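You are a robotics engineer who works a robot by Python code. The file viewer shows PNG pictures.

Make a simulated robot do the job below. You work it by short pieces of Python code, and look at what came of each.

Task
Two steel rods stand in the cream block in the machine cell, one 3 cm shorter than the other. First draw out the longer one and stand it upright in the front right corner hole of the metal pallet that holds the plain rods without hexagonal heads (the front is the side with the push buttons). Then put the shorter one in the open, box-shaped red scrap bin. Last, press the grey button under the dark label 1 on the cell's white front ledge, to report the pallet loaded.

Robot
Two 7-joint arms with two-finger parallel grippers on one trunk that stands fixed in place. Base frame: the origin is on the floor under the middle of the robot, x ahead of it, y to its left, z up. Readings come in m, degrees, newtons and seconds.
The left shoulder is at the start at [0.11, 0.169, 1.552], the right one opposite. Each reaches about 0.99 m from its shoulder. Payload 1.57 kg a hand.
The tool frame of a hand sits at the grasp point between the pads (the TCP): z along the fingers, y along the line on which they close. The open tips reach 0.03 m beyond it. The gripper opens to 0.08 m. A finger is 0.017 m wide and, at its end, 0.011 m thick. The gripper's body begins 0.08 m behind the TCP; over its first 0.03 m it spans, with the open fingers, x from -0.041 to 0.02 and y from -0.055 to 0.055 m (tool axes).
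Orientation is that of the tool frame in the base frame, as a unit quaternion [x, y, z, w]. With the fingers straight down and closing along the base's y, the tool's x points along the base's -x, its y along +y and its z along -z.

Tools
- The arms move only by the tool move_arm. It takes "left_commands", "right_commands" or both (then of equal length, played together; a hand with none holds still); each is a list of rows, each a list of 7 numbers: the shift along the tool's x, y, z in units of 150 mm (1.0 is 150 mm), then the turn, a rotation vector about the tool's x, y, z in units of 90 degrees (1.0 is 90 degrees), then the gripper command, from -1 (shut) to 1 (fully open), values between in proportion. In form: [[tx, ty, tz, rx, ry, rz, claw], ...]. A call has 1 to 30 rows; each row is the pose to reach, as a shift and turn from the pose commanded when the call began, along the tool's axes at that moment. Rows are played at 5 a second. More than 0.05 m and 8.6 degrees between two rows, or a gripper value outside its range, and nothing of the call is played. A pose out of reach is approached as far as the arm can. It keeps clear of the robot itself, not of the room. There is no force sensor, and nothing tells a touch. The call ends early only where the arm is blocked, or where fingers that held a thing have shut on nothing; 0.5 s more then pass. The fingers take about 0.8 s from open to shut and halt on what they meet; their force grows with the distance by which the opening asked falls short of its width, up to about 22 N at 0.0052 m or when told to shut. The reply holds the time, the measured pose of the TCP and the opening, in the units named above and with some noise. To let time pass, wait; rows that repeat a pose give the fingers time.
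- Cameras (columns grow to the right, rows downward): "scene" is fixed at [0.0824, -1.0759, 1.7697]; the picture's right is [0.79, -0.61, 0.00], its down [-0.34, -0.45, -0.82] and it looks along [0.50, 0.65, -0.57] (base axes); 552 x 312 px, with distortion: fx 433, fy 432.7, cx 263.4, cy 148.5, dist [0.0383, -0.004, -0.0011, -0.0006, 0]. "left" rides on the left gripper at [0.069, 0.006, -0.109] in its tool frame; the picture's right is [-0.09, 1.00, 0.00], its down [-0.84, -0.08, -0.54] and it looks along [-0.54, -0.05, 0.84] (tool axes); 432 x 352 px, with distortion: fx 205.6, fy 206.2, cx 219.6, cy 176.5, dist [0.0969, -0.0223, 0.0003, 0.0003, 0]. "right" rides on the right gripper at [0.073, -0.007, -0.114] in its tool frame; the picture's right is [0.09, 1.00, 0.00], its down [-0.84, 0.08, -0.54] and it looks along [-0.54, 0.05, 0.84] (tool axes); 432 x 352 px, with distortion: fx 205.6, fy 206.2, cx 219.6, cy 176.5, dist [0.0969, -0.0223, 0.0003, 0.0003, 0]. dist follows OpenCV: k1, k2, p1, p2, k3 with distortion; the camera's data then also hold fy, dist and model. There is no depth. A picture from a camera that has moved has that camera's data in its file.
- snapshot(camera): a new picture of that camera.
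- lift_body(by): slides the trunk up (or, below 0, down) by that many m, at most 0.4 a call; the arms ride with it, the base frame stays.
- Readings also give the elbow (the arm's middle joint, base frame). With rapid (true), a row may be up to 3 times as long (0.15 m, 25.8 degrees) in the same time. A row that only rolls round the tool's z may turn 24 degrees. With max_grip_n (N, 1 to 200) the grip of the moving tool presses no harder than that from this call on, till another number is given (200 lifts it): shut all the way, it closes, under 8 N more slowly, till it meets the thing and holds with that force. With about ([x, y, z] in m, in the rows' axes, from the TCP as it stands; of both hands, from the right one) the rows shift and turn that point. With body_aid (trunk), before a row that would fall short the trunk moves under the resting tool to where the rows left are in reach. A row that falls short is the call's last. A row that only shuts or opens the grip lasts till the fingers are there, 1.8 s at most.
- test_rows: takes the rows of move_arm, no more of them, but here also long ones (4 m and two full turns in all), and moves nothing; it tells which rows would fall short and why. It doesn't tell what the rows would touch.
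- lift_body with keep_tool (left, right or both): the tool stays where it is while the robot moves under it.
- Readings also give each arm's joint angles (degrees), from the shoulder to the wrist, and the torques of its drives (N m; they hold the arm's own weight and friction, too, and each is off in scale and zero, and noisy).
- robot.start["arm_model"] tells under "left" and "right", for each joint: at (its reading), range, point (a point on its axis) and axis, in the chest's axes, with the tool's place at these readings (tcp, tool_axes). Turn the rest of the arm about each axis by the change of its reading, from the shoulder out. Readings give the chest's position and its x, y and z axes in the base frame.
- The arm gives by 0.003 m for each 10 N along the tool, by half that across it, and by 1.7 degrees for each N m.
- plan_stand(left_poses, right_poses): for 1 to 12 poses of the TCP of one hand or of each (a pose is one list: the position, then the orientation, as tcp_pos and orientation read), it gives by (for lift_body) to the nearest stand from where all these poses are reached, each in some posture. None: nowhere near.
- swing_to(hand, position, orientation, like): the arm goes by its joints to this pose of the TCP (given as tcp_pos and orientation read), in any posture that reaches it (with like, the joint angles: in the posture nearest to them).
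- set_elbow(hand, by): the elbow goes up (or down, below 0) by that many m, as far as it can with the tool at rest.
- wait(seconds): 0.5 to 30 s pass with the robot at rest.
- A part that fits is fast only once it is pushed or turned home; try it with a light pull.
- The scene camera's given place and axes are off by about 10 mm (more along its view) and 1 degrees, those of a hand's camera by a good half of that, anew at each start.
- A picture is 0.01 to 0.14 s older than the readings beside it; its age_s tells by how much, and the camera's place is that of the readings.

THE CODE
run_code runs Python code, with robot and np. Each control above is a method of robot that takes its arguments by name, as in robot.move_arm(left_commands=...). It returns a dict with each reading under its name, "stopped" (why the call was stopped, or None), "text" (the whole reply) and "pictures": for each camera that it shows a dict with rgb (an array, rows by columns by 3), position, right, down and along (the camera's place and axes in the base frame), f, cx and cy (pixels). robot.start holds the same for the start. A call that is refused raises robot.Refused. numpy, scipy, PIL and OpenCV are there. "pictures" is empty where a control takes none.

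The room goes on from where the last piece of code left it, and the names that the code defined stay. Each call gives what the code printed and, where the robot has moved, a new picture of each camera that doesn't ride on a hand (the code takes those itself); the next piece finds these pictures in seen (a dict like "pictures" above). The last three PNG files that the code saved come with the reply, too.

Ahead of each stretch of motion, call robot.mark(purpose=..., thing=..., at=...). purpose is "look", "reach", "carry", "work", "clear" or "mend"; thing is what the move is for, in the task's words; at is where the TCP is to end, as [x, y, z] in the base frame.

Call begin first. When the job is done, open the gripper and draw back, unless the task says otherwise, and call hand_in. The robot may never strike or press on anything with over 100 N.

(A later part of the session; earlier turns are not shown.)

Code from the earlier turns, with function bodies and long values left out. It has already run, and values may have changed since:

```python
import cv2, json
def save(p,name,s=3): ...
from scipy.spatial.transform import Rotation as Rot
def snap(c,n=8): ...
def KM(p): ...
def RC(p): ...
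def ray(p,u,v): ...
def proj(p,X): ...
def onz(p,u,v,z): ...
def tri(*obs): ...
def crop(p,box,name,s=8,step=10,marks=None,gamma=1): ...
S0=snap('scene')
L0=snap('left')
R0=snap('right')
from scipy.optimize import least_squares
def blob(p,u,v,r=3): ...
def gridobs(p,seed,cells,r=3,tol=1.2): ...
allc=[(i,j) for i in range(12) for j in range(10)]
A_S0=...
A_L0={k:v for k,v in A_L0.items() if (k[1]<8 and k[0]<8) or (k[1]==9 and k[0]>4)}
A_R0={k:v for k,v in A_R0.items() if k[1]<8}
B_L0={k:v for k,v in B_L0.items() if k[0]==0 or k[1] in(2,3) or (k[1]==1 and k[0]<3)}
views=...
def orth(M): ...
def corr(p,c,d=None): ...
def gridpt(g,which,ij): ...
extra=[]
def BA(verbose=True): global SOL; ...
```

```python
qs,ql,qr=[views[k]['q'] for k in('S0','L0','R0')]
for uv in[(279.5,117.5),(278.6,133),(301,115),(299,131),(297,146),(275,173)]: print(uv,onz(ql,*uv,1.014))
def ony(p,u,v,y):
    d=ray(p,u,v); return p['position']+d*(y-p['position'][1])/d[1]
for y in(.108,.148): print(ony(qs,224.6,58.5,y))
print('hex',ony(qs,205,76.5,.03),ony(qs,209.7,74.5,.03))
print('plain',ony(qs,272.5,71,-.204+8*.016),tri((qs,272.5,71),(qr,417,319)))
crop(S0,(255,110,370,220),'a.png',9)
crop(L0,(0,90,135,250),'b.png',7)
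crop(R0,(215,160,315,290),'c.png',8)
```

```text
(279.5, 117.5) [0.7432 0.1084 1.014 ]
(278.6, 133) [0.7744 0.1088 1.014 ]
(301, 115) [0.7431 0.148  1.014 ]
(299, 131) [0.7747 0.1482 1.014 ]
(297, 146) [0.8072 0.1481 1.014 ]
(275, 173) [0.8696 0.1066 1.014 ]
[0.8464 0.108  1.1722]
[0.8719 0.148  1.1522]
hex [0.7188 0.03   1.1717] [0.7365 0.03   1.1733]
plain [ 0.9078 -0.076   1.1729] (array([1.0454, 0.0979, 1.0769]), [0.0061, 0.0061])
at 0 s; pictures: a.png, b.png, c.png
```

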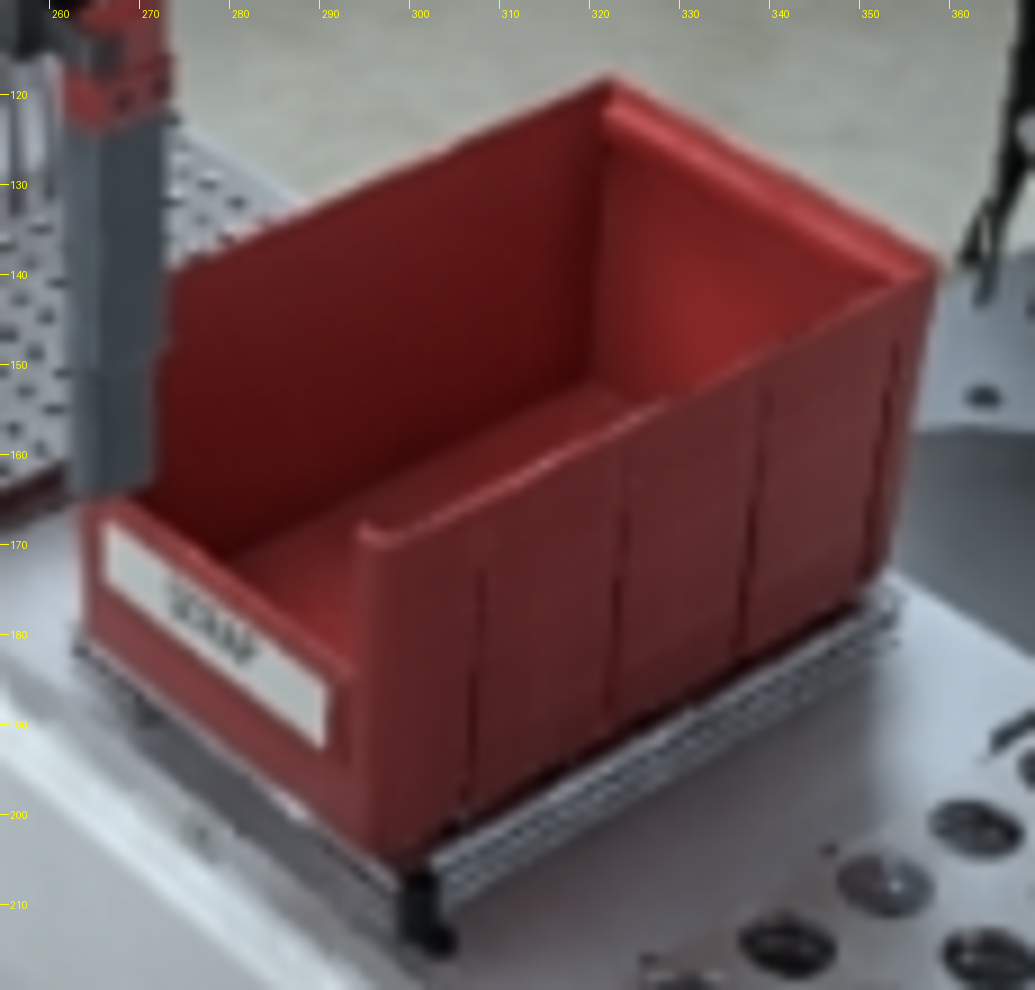

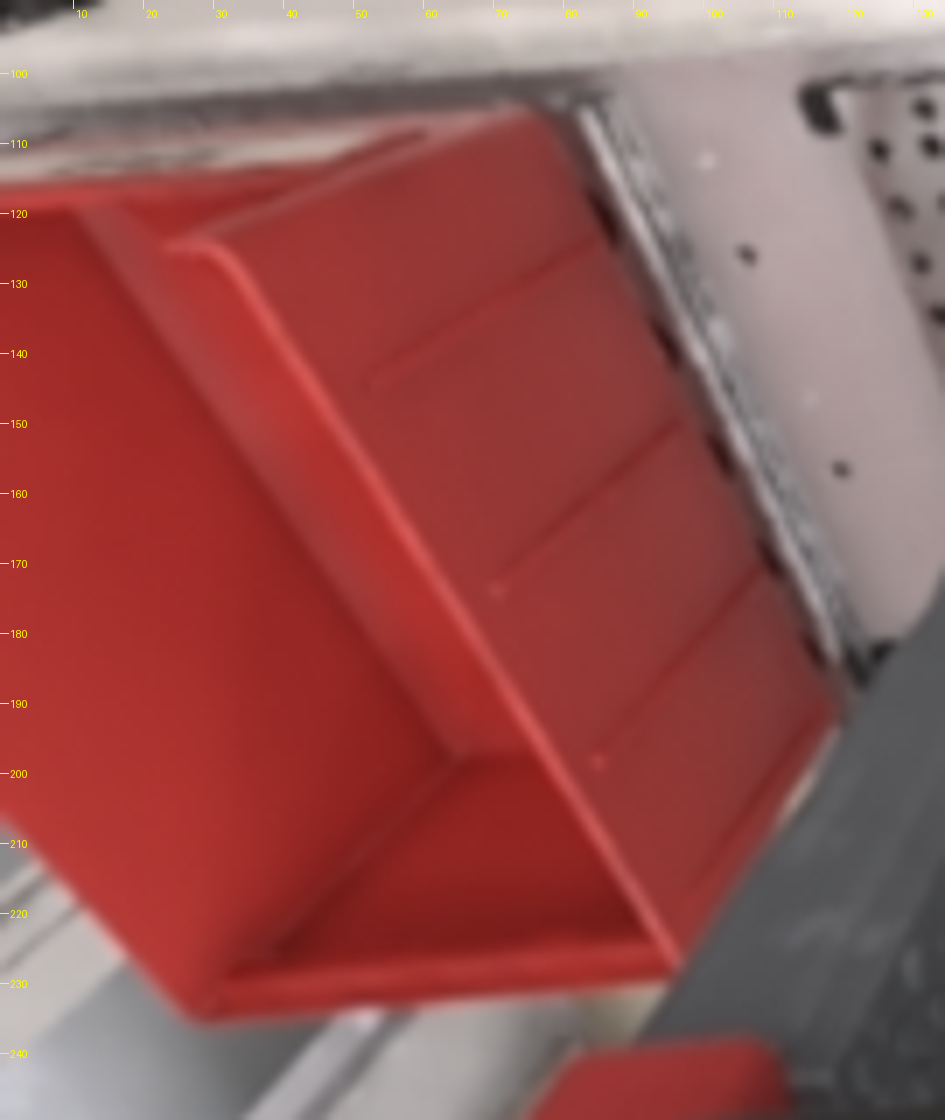

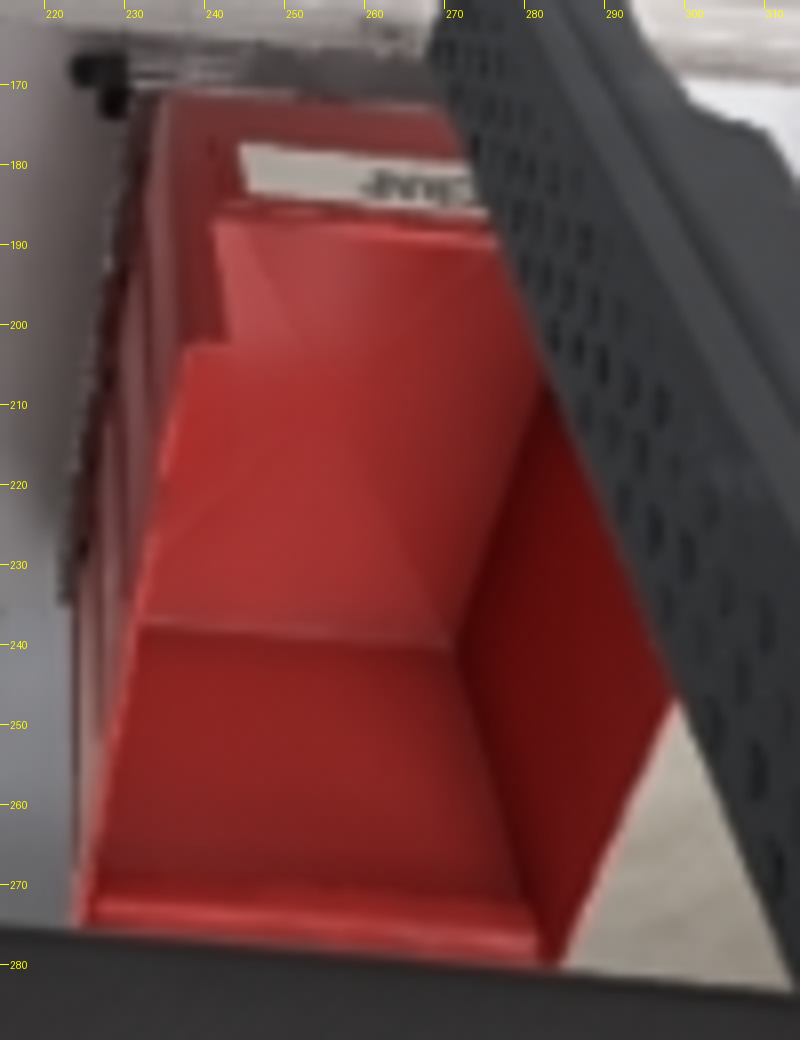

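```python
print('back left top',tri((qs,322.3,117.7),(ql,97,229.5)))
print('back right top',tri((qs,359,139),(ql,27,235.8)))
print('front right top',tri((qs,296,170),(qr,237.5,202.5)))
print('front right bottom',tri((qs,297.5,206),(qr,235,171.5)))
print('floor back left',tri((qs,320,152),(qr,271.5,240.5)))
print('label',tri((qs,290.6,192.5),(qr,244.3,177.3)))
print('lip',tri((qs,294,184.5),(qr,241.3,186.3)))
print(onz(ql,28,123,1.085),onz(ql,77,105,.965),onz(ql,66,197,.968))
dn=[0,1,0,0]
for P_ in([.742,.11,1.18],[.742,.11,1.42],[.715,-.204,1.15],[.715,-.204,1.25],[.84,.108,1.15],[.84,.108,1.25],[.84,.108,1.39],[.8,-.36,1.2],[.8,-.36,1.3],[.66,-.1,1.25],[.66,-.36,1.25],[.75,-.36,1.05]):
    r=robot.plan_stand(left_poses=[P_+dn]);r2=robot.plan_stand(right_poses=[P_+dn]);print(P_,r['text'],'|',r2['text'])
```

```text
back left top (array([ 0.9263, -0.2919,  1.0899]), [0.0003, 0.0003])
back right top (array([ 0.9257, -0.4389,  1.0887]), [0.0006, 0.0006])
front right top (array([ 0.6876, -0.4405,  1.0955]), [0.0011, 0.0011])
front right bottom (array([ 0.7016, -0.436 ,  0.9614]), [0.0001, 0.0001])
floor back left (array([ 0.924 , -0.296 ,  0.9667]), [0.0005, 0.0005])
label (array([ 0.6897, -0.4192,  1.0044]), [0.0004, 0.0004])
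lip (array([ 0.6929, -0.428 ,  1.0361]), [0.0003, 0.0003])
[ 0.6925 -0.2977  1.085 ] [ 0.6963 -0.2942  0.965 ] [ 0.92   -0.4313  0.968 ]
[0.742, 0.11, 1.18] by: None | by: None
[0.742, 0.11, 1.42] by: None | by: None
[0.715, -0.204, 1.15] by: None | by: -0.1
[0.715, -0.204, 1.25] by: None | by: 0.0
[0.84, 0.108, 1.15] by: None | by: None
[0.84, 0.108, 1.25] by: None | by: None
[0.84, 0.108, 1.39] by: None | by: None
[0.8, -0.36, 1.2] by: None | by: None
[0.8, -0.36, 1.3] by: None | by: None
[0.66, -0.1, 1.25] by: 0.0 | by: 0.0
[0.66, -0.36, 1.25] by: None | by: 0.0
[0.75, -0.36, 1.05] by: None | by: None
at 0 s; pictures: scene
```

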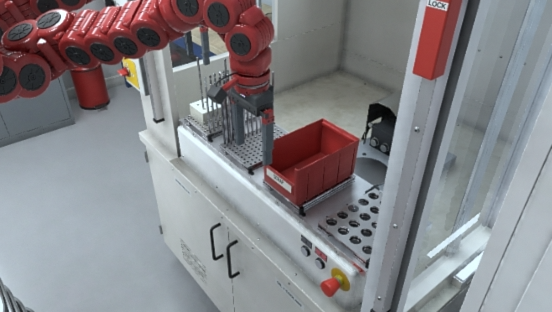

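```python
RD=Rot.from_quat([0,1,0,0])
def ori(yaw,pitch,roll=0): return Rot.from_euler('z',yaw,degrees=True)*Rot.from_euler('y',pitch-90,degrees=True)*RD*Rot.from_euler('z',roll,degrees=True)
def pose(p,*a): return [float(x) for x in p]+[float(x) for x in ori(*a).as_quat()]
def ps(hand,poses): return robot.plan_stand(**{hand+'_poses':poses})['by']
for nm,P_ in dict(g1=[.743,.108,1.09],up1=[.743,.108,1.17],ins=[.715,-.204,1.06],g2=[.84,.108,1.14],up2=[.84,.108,1.22],up2h=[.84,.108,1.38],bin=[.82,-.365,1.03],binf=[.76,-.365,1.05],binh=[.8,-.365,1.25]).items():
    print(nm,'L',[ps('left',[pose(P_,0,t)]) for t in(0,15,30,45,55,65,75)],'R',[ps('right',[pose(P_,0,t)]) for t in(0,15,30,45,55,65,75)])
for yaw in(-20,-35):
    for P_ in([.8,-.365,1.05],[.76,-.365,1.1],[.8,-.365,1.15]):
        print(yaw,P_,[ps('left',[pose(P_,yaw,t)]) for t in(0,15,30,45,55,65,75)])
crop(S0,(120,0,220,170),'a.png',6)
crop(L0,(280,0,432,130),'b.png',7)
crop(S0,(270,215,375,312),'c.png',10)
```

```text
g1 L [-0.1, 0.0, 0.0, 0.0, 0.0, 0.0, -0.1] R [-0.1, -0.1, -0.1, -0.1, -0.1, -0.1, None]
up1 L [0.0, 0.0, 0.0, 0.0, 0.0, 0.0, 0.0] R [-0.1, 0.0, 0.0, 0.0, 0.0, 0.0, None]
ins L [-0.2, -0.2, -0.2, -0.2, -0.2, None, None] R [-0.1, 0.0, 0.0, 0.0, 0.0, 0.0, 0.0]
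g2 L [-0.1, -0.1, -0.1, -0.1, -0.2, None, None] R [-0.2, -0.2, -0.1, -0.1, None, None, None]
up2 L [0.0, 0.0, 0.0, 0.0, -0.1, None, None] R [-0.2, -0.1, -0.1, 0.0, None, None, None]
up2h L [0.0, 0.0, 0.0, 0.0, 0.0, None, None] R [0.0, 0.0, None, None, None, None, None]
bin L [None, None, None, None, None, None, None] R [-0.2, -0.2, -0.2, -0.2, -0.3, None, None]
binf L [None, None, None, None, None, None, None] R [-0.2, -0.1, -0.1, -0.1, -0.1, -0.2, -0.2]
binh L [None, None, None, None, None, None, None] R [0.0, 0.0, 0.0, 0.0, 0.0, 0.0, None]
-20 [0.8, -0.365, 1.05] [None, None, None, None, None, None, None]
-20 [0.76, -0.365, 1.1] [None, None, None, None, None, None, None]
-20 [0.8, -0.365, 1.15] [None, None, None, None, None, None, None]
-35 [0.8, -0.365, 1.05] [None, None, None, None, None, None, None]
-35 [0.76, -0.365, 1.1] [-0.4, -0.4, None, None, None, None, None]
-35 [0.8, -0.365, 1.15] [None, None, None, None, None, None, None]
at 0 s; pictures: scene, a.png, b.png, c.png
```

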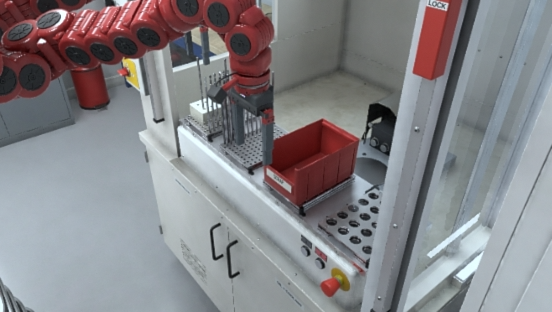

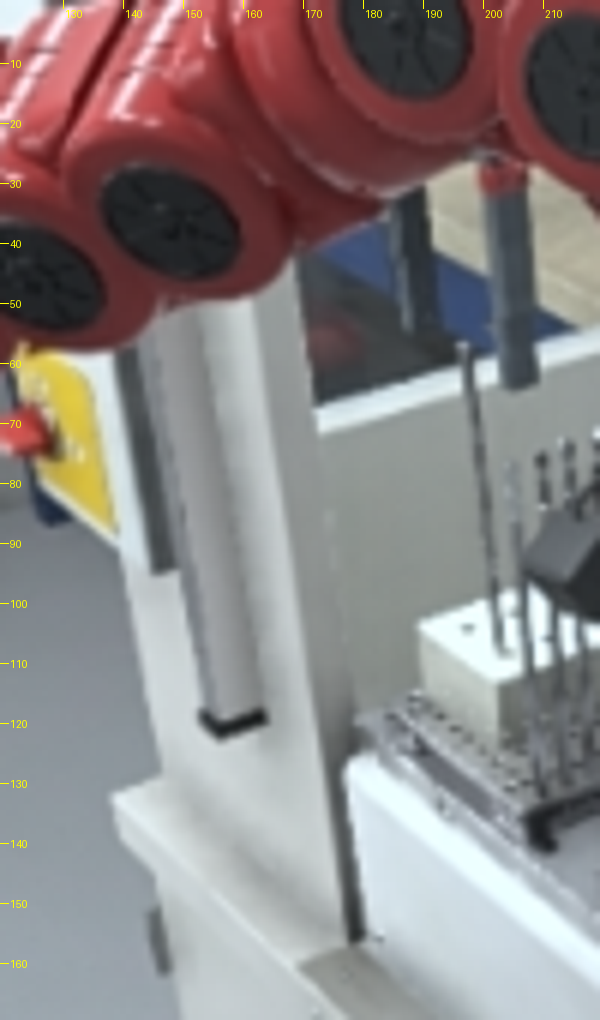

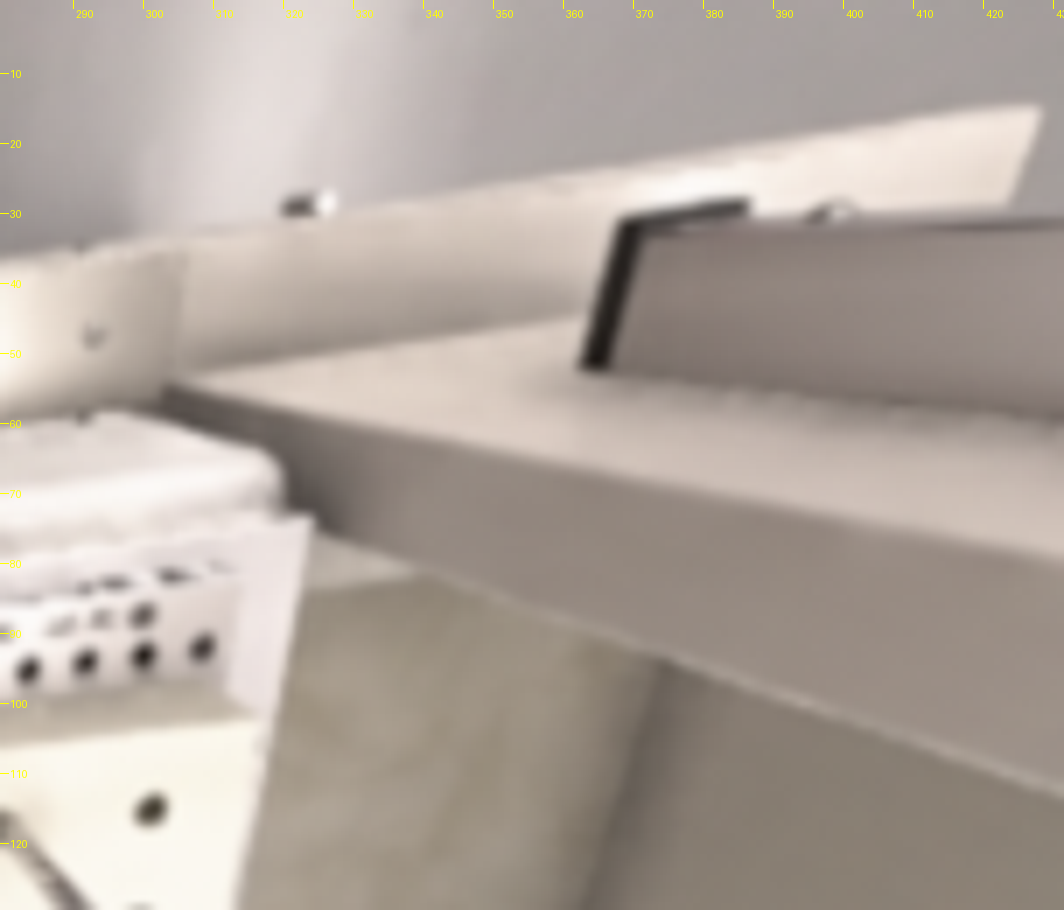

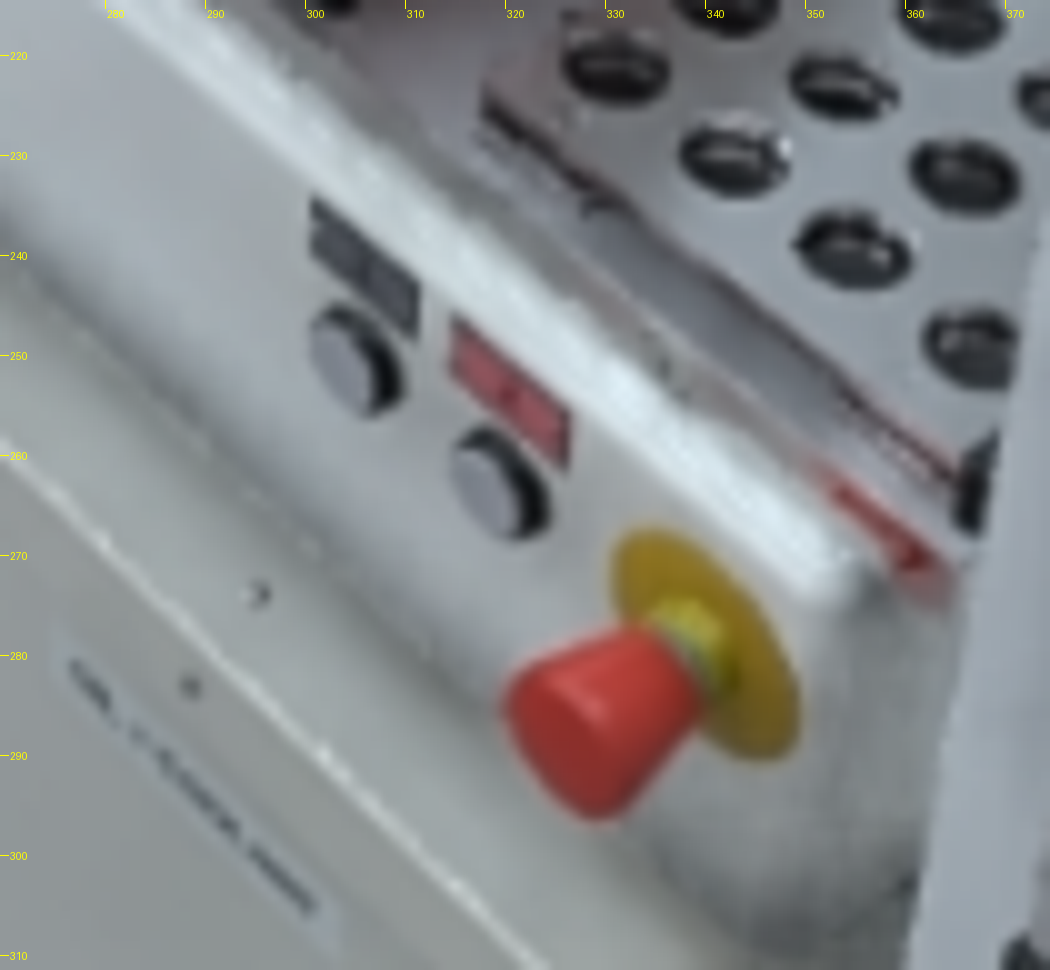

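```python
print('post',tri((qs,178.5,156.5),(ql,303,54.5)),'curtain',tri((qs,156,122),(ql,368,30.5)),'sill',tri((qs,138.7,132),(ql,428,14.5)))
print('estop',tri((qs,326,288.5),(qr,161.5,120)))
print('rcurtain',onz(qr,103,123.5,.965),onz(qr,104.5,137,.965))
AM=robot.start['arm_model'];CH0=np.array(robot.start['chest position']);CA=np.array(robot.start['chest axes']).T
def fk(hand,q,dz=0):
    m=AM[hand];R=np.eye(3);t=np.zeros(3);pts=[]
    for i in range(7):
        p=np.array(m['point'][i]);pts.append(R@p+t)
        Ri=Rot.from_rotvec(np.array(m['axis'][i])*np.radians(q[i]-m['at'][i])).as_matrix()
        t=t+R@(p-Ri@p);R=R@Ri
    o=CH0+[0,0,dz]
    return o+CA@(R@np.array(m['tcp'])+t),Rot.from_matrix(orth(CA@R@np.array(m['tool_axes']).T)),[o+CA@p for p in pts]
def ik(hand,p,R,dz,q0=None):
    m=AM[hand];rg=np.array(m['range']);q0=np.clip(np.array(m['at'] if q0 is None else q0),rg[:,0]+.01,rg[:,1]-.01)
    sc=np.array([np.linalg.norm(a) for a in m['axis']])
    def f(q):
        a,b,_=fk(hand,q,dz);return np.r_[(a-p)*1000,(b*R.inv()).as_rotvec()*200,(q-q0)*sc*.004]
    s=least_squares(f,q0,bounds=(rg[:,0],rg[:,1]));return s.x,np.linalg.norm(s.fun[:6])
for dz in(-.15,-.2,-.25):
  q=None
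  for P_,o in(([.743,.108,1.09],(0,52)),([.743,.108,1.17],(0,52)),([.66,0,1.17],(0,52)),([.715,-.204,1.06],(0,52)),([.715,-.204,1.06],(-20,52))):
    q,e=ik('left',P_,ori(*o),dz,q);print('L',dz,P_,o,q.round(0),round(e,1),fk('left',q,dz)[2][3].round(2))
  q=None
  for P_,o in(([.84,.108,1.14],(0,30)),([.84,.108,1.15],(20,30)),([.84,.108,1.22],(20,30)),([.84,.108,1.39],(20,30)),([.8,-.365,1.2],(0,45)),([.82,-.365,1.03],(0,50))):
    q,e=ik('right',P_,ori(*o),dz,q);print('R',dz,P_,o,q.round(0),round(e,1),fk('right',q,dz)[2][3].round(2))
```

```text
post (array([0.6708, 0.2157, 0.7778]), [0.0017, 0.0017]) curtain (array([0.6331, 0.2823, 0.9183]), [0.0006, 0.0006]) sill (array([0.6295, 0.4849, 0.7755]), [0.002, 0.002])
estop (array([ 0.6233, -0.6308,  0.8729]), [0.0005, 0.0005])
rcurtain [ 0.6136 -0.7264  0.965 ] [ 0.6435 -0.7295  0.965 ]
L -0.15 [0.743, 0.108, 1.09] (0, 52) [ 43.  37. -36.  -0.   1. -22.  34.] 12.8 [0.46 0.17 1.33]
L -0.15 [0.743, 0.108, 1.17] (0, 52) [ 47.  37. -36.   7.   3. -31.  31.] 13.2 [0.46 0.2  1.33]
L -0.15 [0.66, 0, 1.17] (0, 52) [ 33.  37. -36.   9.   1. -37.  43.] 50.5 [0.45 0.11 1.33]
L -0.15 [0.715, -0.204, 1.06] (0, 52) [-13.  28. -21.   7. -34. -29.  48.] 0.0 [ 0.43 -0.08  1.24]
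L -0.15 [0.715, -0.204, 1.06] (-20, 52) [  1.  28. -27.   7. -24. -27.  30.] 0.0 [ 0.45 -0.03  1.24]
R -0.15 [0.84, 0.108, 1.14] (0, 30) [-47.  27.  10.  10. -24. -22.  27.] 0.0 [0.47 0.05 1.23]
R -0.15 [0.84, 0.108, 1.15] (20, 30) [-35.  24.  10.  17.   6. -27.   3.] 0.0 [ 0.5  -0.02  1.19]
R -0.15 [0.84, 0.108, 1.22] (20, 30) [-36.  27.   9.  16.   4. -29.   1.] 0.0 [ 0.51 -0.02  1.24]
R -0.15 [0.84, 0.108, 1.39] (20, 30) [-31.  36.   4.   9.  -4. -26.  -0.] 24.1 [ 0.48 -0.02  1.4 ]
R -0.15 [0.8, -0.365, 1.2] (0, 45) [-16.  35.  25.   4.  14. -26. -36.] 0.0 [ 0.48 -0.28  1.36]
R -0.15 [0.82, -0.365, 1.03] (0, 50) [ -2.  27.  16.   6.  24. -23. -29.] 0.0 [ 0.51 -0.31  1.24]
L -0.2 [0.743, 0.108, 1.09] (0, 52) [ 46.  37. -36.   4.   3. -28.  31.] 16.2 [0.46 0.19 1.28]
L -0.2 [0.743, 0.108, 1.17] (0, 52) [ 48.  37. -36.  10.   3. -35.  31.] 2.2 [0.46 0.2  1.28]
L -0.2 [0.66, 0, 1.17] (0, 52) [ 35.  37. -36.  12.   2. -39.  41.] 40.3 [0.45 0.13 1.28]
L -0.2 [0.715, -0.204, 1.06] (0, 52) [-13.  30. -21.   8. -31. -32.  45.] 0.0 [ 0.44 -0.08  1.21]
L -0.2 [0.715, -0.204, 1.06] (-20, 52) [  1.  30. -27.   8. -20. -30.  27.] 0.0 [ 0.45 -0.03  1.21]
R -0.2 [0.84, 0.108, 1.14] (0, 30) [-45.  29.   8.  10. -25. -24.  25.] 0.0 [0.47 0.05 1.22]
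R -0.2 [0.84, 0.108, 1.15] (20, 30) [-31.  26.   6.  17.   1. -29.   2.] 0.0 [ 0.51 -0.02  1.17]
R -0.2 [0.84, 0.108, 1.22] (20, 30) [-32.  30.   5.  14.  -1. -29.   0.] 0.0 [ 0.51 -0.02  1.24]
R -0.2 [0.84, 0.108, 1.39] (20, 30) [-31.  37.   4.  10.  -4. -27.  -1.] 41.6 [ 0.47 -0.03  1.36]
R -0.2 [0.8, -0.365, 1.2] (0, 45) [-13.  36.  22.   6.  11. -29. -31.] 0.0 [ 0.48 -0.28  1.32]
R -0.2 [0.82, -0.365, 1.03] (0, 50) [ -6.  29.  18.   6.  22. -25. -29.] 0.0 [ 0.5  -0.3   1.22]
L -0.25 [0.743, 0.108, 1.09] (0, 52) [ 47.  37. -36.   8.   3. -32.  31.] 9.6 [0.46 0.2  1.23]
L -0.25 [0.743, 0.108, 1.17] (0, 52) [ 42.  37. -32.  13.   4. -38.  28.] 0.0 [0.47 0.2  1.24]
L -0.25 [0.66, 0, 1.17] (0, 52) [ 37.  37. -36.  14.   3. -39.  40.] 46.4 [0.46 0.14 1.23]
L -0.25 [0.715, -0.204, 1.06] (0, 52) [-15.  32. -19.   8. -27. -34.  42.] 0.0 [ 0.44 -0.08  1.19]
L -0.25 [0.715, -0.204, 1.06] (-20, 52) [ -1.  31. -25.   9. -16. -32.  25.] 0.0 [ 0.46 -0.03  1.18]
R -0.25 [0.84, 0.108, 1.14] (0, 30) [-38.  31.   2.   8. -30. -24.  27.] 2.7 [0.47 0.04 1.21]
R -0.25 [0.84, 0.108, 1.15] (20, 30) [-14.  32.  -9.   8.  -9. -23.  11.] 0.0 [ 0.5  -0.04  1.23]
R -0.25 [0.84, 0.108, 1.22] (20, 30) [-31.  34.   4.   9.  -3. -26.   0.] 4.0 [ 0.49 -0.02  1.26]
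R -0.25 [0.84, 0.108, 1.39] (20, 30) [-30.  37.   3.  12.  -4. -29.  -1.] 63.1 [ 0.47 -0.03  1.31]
R -0.25 [0.8, -0.365, 1.2] (0, 45) [ -3.  36.  15.   9.  12. -33. -22.] 0.0 [ 0.49 -0.3   1.28]
R -0.25 [0.82, -0.365, 1.03] (0, 50) [ -6.  29.  19.   9.  20. -29. -25.] 0.0 [ 0.5  -0.3   1.18]
at 0 s; pictures: none, as the robot has not moved
```

```python
from scipy.spatial.transform import Slerp
from scipy.interpolate import PchipInterpolator
st=robot.start
CMD={h:(np.array(st[h+'_tcp_pos']),Rot.from_quat(st[h+'_orientation'])) for h in('left','right')}
GR={'left':1.,'right':1.}
def torows(hand,poses,base=None):
    p0,R0=base or CMD[hand]
    return [[float(x) for x in np.r_[R0.inv().apply(np.array(p)-p0)/.15,(R0.inv()*R).as_rotvec()/(np.pi/2),g]] for p,R,g in poses]
def path(hand,wps,n=None,v=.03,w=6.,base=None):
    # wps: (pos,Rot,grip); smooth, eased
    p0,R0=base or CMD[hand]
    P=np.array([p0]+[np.array(a[0],float) for a in wps]);RV=np.array([np.zeros(3)]+[(R0.inv()*a[1]).as_rotvec() for a in wps]);G=np.array([GR[hand]]+[a[2] for a in wps])
    d=np.maximum(np.maximum(np.linalg.norm(np.diff(P,axis=0),axis=1)/v,np.degrees(np.linalg.norm(np.diff(RV,axis=0),axis=1))/w),1e-3)
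    s=np.r_[0,np.cumsum(d)]
    if n is None:n=min(30,int(np.ceil(s[-1]))+2)
    f=PchipInterpolator(s,np.c_[P,RV,G]);k=np.arange(n)+.5
    sp=np.minimum(1,np.minimum(k,n-k)/2.);t=np.cumsum(sp)/sp.sum()*s[-1]
    return [(a[:3],R0*Rot.from_rotvec(a[3:6]),float(np.clip(a[6],-1,1))) for a in f(np.minimum(t,s[-1]))]
def test(dz=0,**kw):
    r=robot.test_rows(**{h+'_commands':torows(h,[(np.array(p)-[0,0,dz],R,g) for p,R,g in v]) for h,v in kw.items()});return r['text']
def show(r):
    for k in r:
        if k not in('text','pictures','chest axes'): print(k,r[k],end='; ')
    print()
def go(left=None,right=None,**kw):
    global LAST
    a={h+'_commands':torows(h,v) for h,v in(('left',left),('right',right)) if v}
    r=robot.move_arm(**a,**kw);LAST=r
    for h,v in(('left',left),('right',right)):
        if v:
            GR[h]=v[-1][2];CMD[h]=(np.array(v[-1][0]),v[-1][1])
            mp,mR=np.array(r[h+'_tcp_pos']),Rot.from_quat(r[h+'_orientation'])
            print(h,'err',mp-CMD[h][0],np.degrees((mR*CMD[h][1].inv()).as_rotvec()).round(2))
            if r['stopped']: CMD[h]=(mp,mR)
    show(r);return r
for dz in(0,-.1,-.15,-.2):
  for th in(45,52):
    o=ori(0,th)
    print(dz,th,test(dz,left=[([.69,.108,1.1],o,1),([.743,.108,1.09],o,1),([.743,.108,1.16],o,1),([.69,.08,1.16],o,1),([.68,0,1.15],o,1),([.68,-.1,1.13],o,1),([.715,-.204,1.1],o,1),([.715,-.204,1.05],o,1)]))
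```

```text
0 45 every row is in reach
0 52 every row is in reach
-0.1 45 left hand would fall short: row 1 (row 1: joint 3, 6 at its end (1 is at the shoulder); short by 0.089 m and 29.0 degrees; another posture of the arm reaches the last pose; with body_aid the robot looks for a place from which the rows are in reach)
-0.1 52 left hand would fall short: row 1 (row 1: joint 3, 6 at its end (1 is at the shoulder); short by 0.08 m and 22.0 degrees; another posture of the arm reaches the last pose; with body_aid the robot looks for a place from which the rows are in reach)
-0.15 45 left hand would fall short: row 1, 2, 3, 4, 5, 6, 7 (row 1: joint 3, 6 at its end (1 is at the shoulder); short by 0.072 m and 29.0 degrees; another posture of the arm reaches the last pose; with body_aid the robot looks for a place from which the rows are in reach)
-0.15 52 left hand would fall short: row 1, 2, 3, 4, 5, 6 (row 1: joint 3, 6 at its end (1 is at the shoulder); short by 0.065 m and 21.0 degrees; another posture of the arm reaches the last pose; with body_aid the robot looks for a place from which the rows are in reach)
-0.2 45 left hand would fall short: row 1, 2, 3, 4, 5, 6, 7 (row 1: joint 3, 6 at its end (1 is at the shoulder); short by 0.065 m and 27.0 degrees; another posture of the arm reaches the last pose; with body_aid the robot looks for a place from which the rows are in reach)
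-0.2 52 left hand would fall short: row 1, 2, 3, 4, 5, 6 (row 1: joint 3, 6 at its end (1 is at the shoulder); short by 0.057 m and 20.0 degrees; another posture of the arm reaches the last pose; with body_aid the robot looks for a place from which the rows are in reach)
at 0 s; pictures: scene
```

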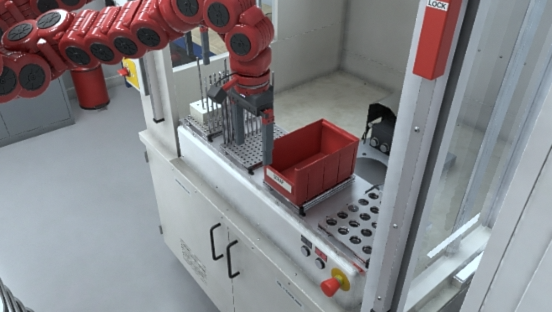

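```python
o52=ori(0,52)
pl=path('left',[([.684,.075,1.235],ori(0,72),.5),([.697,.108,1.135],o52,0)])
t=test(left=pl);print(len(pl),t)
if 'every row' in t:
    robot.mark(purpose='reach',thing='longer steel rod in the cream block',at=[.743,.108,1.08])
    r=go(left=pl)
    L1=snap('left');S1=snap('scene');R1=snap('right')
    crop(L1,(0,0,432,352),'a.png',3,20)
    crop(S1,(130,20,300,185),'b.png',6)
    print(list(r['pictures']))
```

```text
9 left hand would fall short: row 4, 5, 6, 7, 8, 9 (row 4: joint 3, 6 at its end (1 is at the shoulder); short by 0.012 m and 3.0 degrees; another posture of the arm reaches the last pose; with body_aid the robot looks for a place from which the rows are in reach)
at 0 s; pictures: scene
```

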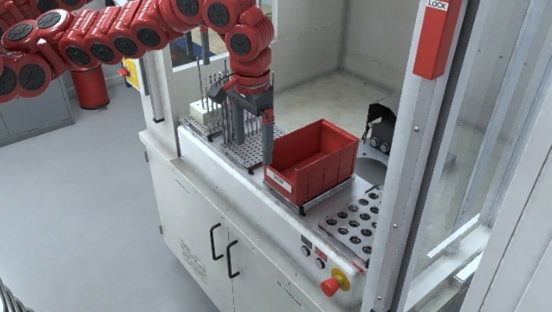

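```python
for th in(52,57):
  for end in([.697,.108,1.135],[.70,.108,1.115],[.70,.108,1.10],[.71,.108,1.12]):
    for mid in(None,([.688,.06,1.2],ori(0,78),.5)):
        pl=path('left',([mid] if mid else [])+[(end,ori(0,th),0)])
        print(th,end,mid is not None,len(pl),test(left=pl)[:150])
```

```text
52 [0.697, 0.108, 1.135] False 9 every row is in reach
52 [0.697, 0.108, 1.135] True 10 every row is in reach
52 [0.7, 0.108, 1.115] False 9 every row is in reach
52 [0.7, 0.108, 1.115] True 10 every row is in reach
52 [0.7, 0.108, 1.1] False 10 every row is in reach
52 [0.7, 0.108, 1.1] True 10 every row is in reach
52 [0.71, 0.108, 1.12] False 9 every row is in reach
52 [0.71, 0.108, 1.12] True 10 every row is in reach
57 [0.697, 0.108, 1.135] False 9 every row is in reach
57 [0.697, 0.108, 1.135] True 10 every row is in reach
57 [0.7, 0.108, 1.115] False 9 every row is in reach
57 [0.7, 0.108, 1.115] True 10 every row is in reach
57 [0.7, 0.108, 1.1] False 10 every row is in reach
57 [0.7, 0.108, 1.1] True 10 every row is in reach
57 [0.71, 0.108, 1.12] False 9 every row is in reach
57 [0.71, 0.108, 1.12] True 10 every row is in reach
at 0 s; pictures: scene
```

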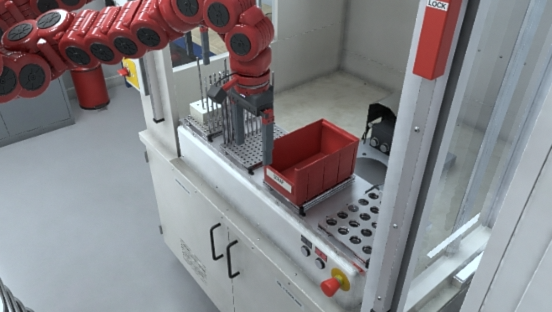

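```python
pl=path('left',[([.678,.075,1.19],ori(0,76),.3),([.697,.108,1.125],o52,0)])
t=test(left=pl);print(len(pl),t)
if 'every row' in t:
    robot.mark(purpose='reach',thing='longer steel rod in the cream block',at=[.743,.108,1.08])
    r=go(left=pl)
    L1=snap('left');S1=snap('scene');R1=snap('right')
    crop(L1,(0,0,432,352),'a.png',3,20)
    crop(S1,(130,20,300,185),'b.png',6)
    print(list(r['pictures']))
```

```text
11 every row is in reach
left err [-0.0027  0.001   0.0015] [ 0.04 -0.17 -0.11]
stopped None; clock 3.6; left_tcp_pos [0.6943, 0.109, 1.1265]; left_orientation [0.001, 0.945, 0.0, 0.327]; left_grip_width 0.0398; left_joint angles [9.2, 9.7, -28.4, 25.8, -50.3, -29.8, -18.3]; left_joint torques [0.23, 10.71, -3.09, 1.92, 0.26, 0.43, -0.26]; left_elbow [0.3645, 0.0511, 1.2483]; right_tcp_pos [0.5192, -0.4876, 1.2858]; right_orientation [0.001, 1.0, 0.001, 0.0]; right_grip_width 0.08; right_joint angles [-19.8, 37.7, 35.3, 5.4, -24.8, -39.2, -61.3]; right_joint torques [-0.25, 7.31, -3.57, 2.93, 0.02, 0.08, -0.11]; right_elbow [0.4244, -0.3182, 1.5053]; left joints allow a turn about the tool's z of [200.0, -190.0]; trunk travel left (down, up) [-0.866, 0.024]; chest position [0.0045, -0.0003, 1.4671]; 
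[]
at 4 s; pictures: scene, a.png, b.png
```

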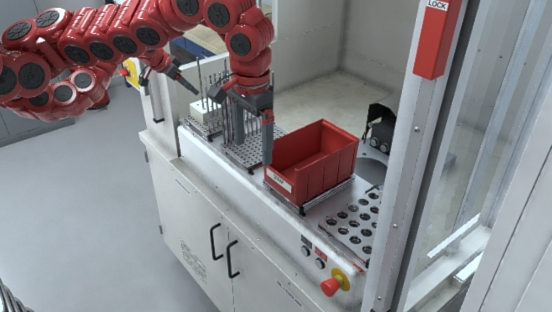

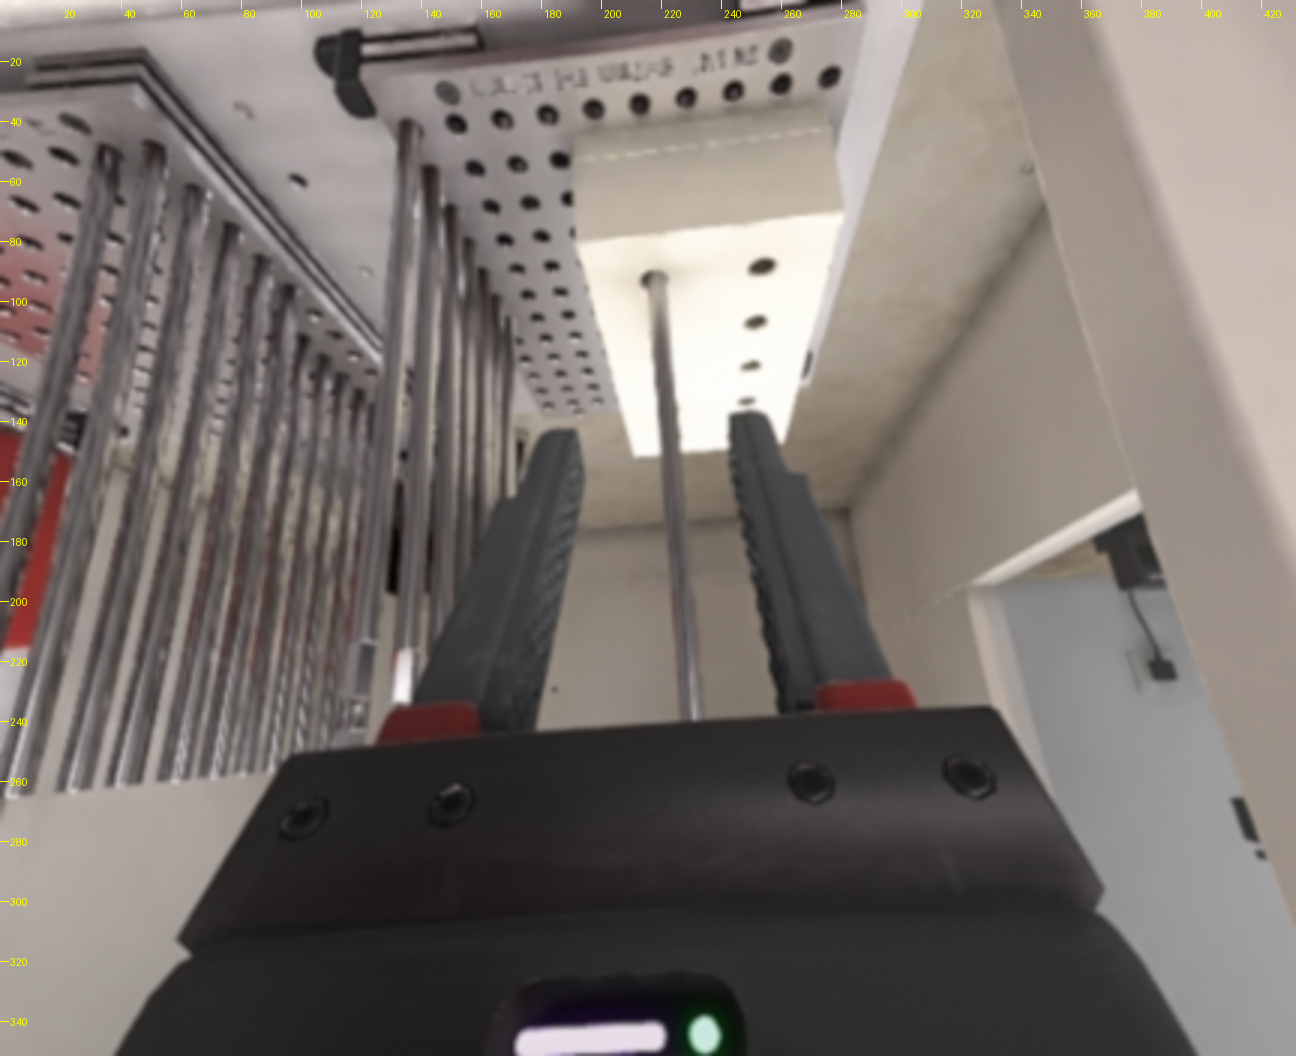

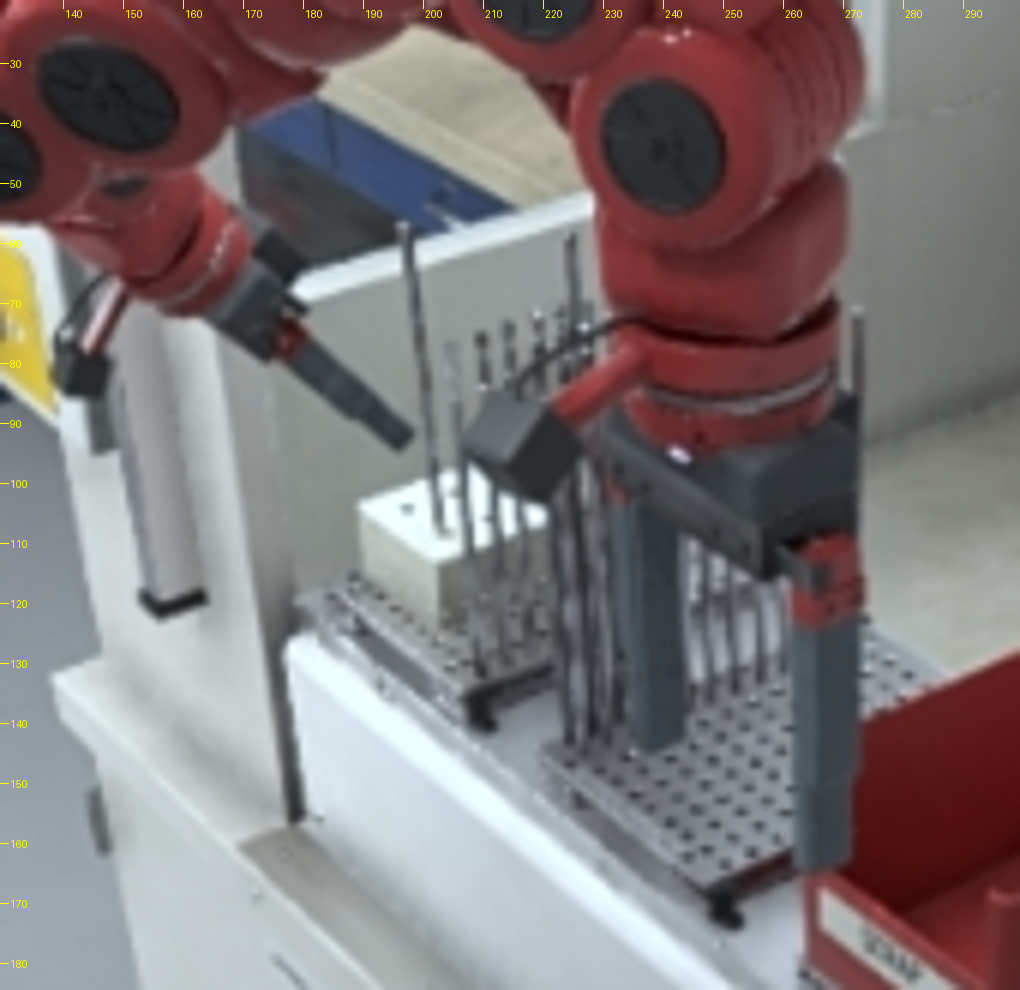

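```python
q=corr(L1,SOL['left'])
crop(L1,(120,5,300,160),'a.png',7,marks=proj(q,gridpt(SOL['g'],'B',allc)))
crop(L1,(160,125,280,185),'b.png',10)
crop(L0,(135,120,305,185),'c.png',7)
# nominal mount from readings
def mount(p,pos,quat):
    R=Rot.from_quat(quat).as_matrix();return R.T@(p['position']-np.array(pos)),R.T@RC(p)
print(mount(L0,st['left_tcp_pos'],st['left_orientation']),mount(L1,r['left_tcp_pos'],r['left_orientation']))
print(mount(R0,st['right_tcp_pos'],st['right_orientation']),mount(R1,r['right_tcp_pos'],r['right_orientation']))
print(np.array([robot.snapshot(camera='left')['pictures']['left']['position'] for i in range(5)]))
```

```text
(array([ 0.0702,  0.006 , -0.1085]), array([[-0.0934, -0.837 , -0.5392],
       [ 0.9956, -0.0783, -0.0509],
       [ 0.0003, -0.5416,  0.8406]])) (array([ 0.0687,  0.0051, -0.1089]), array([[-0.0916, -0.8375, -0.5388],
       [ 0.9958, -0.078 , -0.048 ],
       [-0.0017, -0.5409,  0.8411]]))
(array([ 0.0733, -0.0077, -0.1158]), array([[ 0.0946, -0.837 , -0.5389],
       [ 0.9955,  0.0795,  0.0514],
       [-0.0002, -0.5413,  0.8409]])) (array([ 0.0732, -0.0076, -0.1159]), array([[ 0.0947, -0.8376, -0.538 ],
       [ 0.9954,  0.0802,  0.0504],
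       [ 0.0008, -0.5402,  0.8415]]))
[[0.573  0.1143 1.1696]
 [0.573  0.1143 1.1696]
 [0.573  0.1143 1.1696]
 [0.573  0.1143 1.1696]
 [0.573  0.1143 1.1696]]
at 4 s; pictures: a.png, b.png, c.png
```

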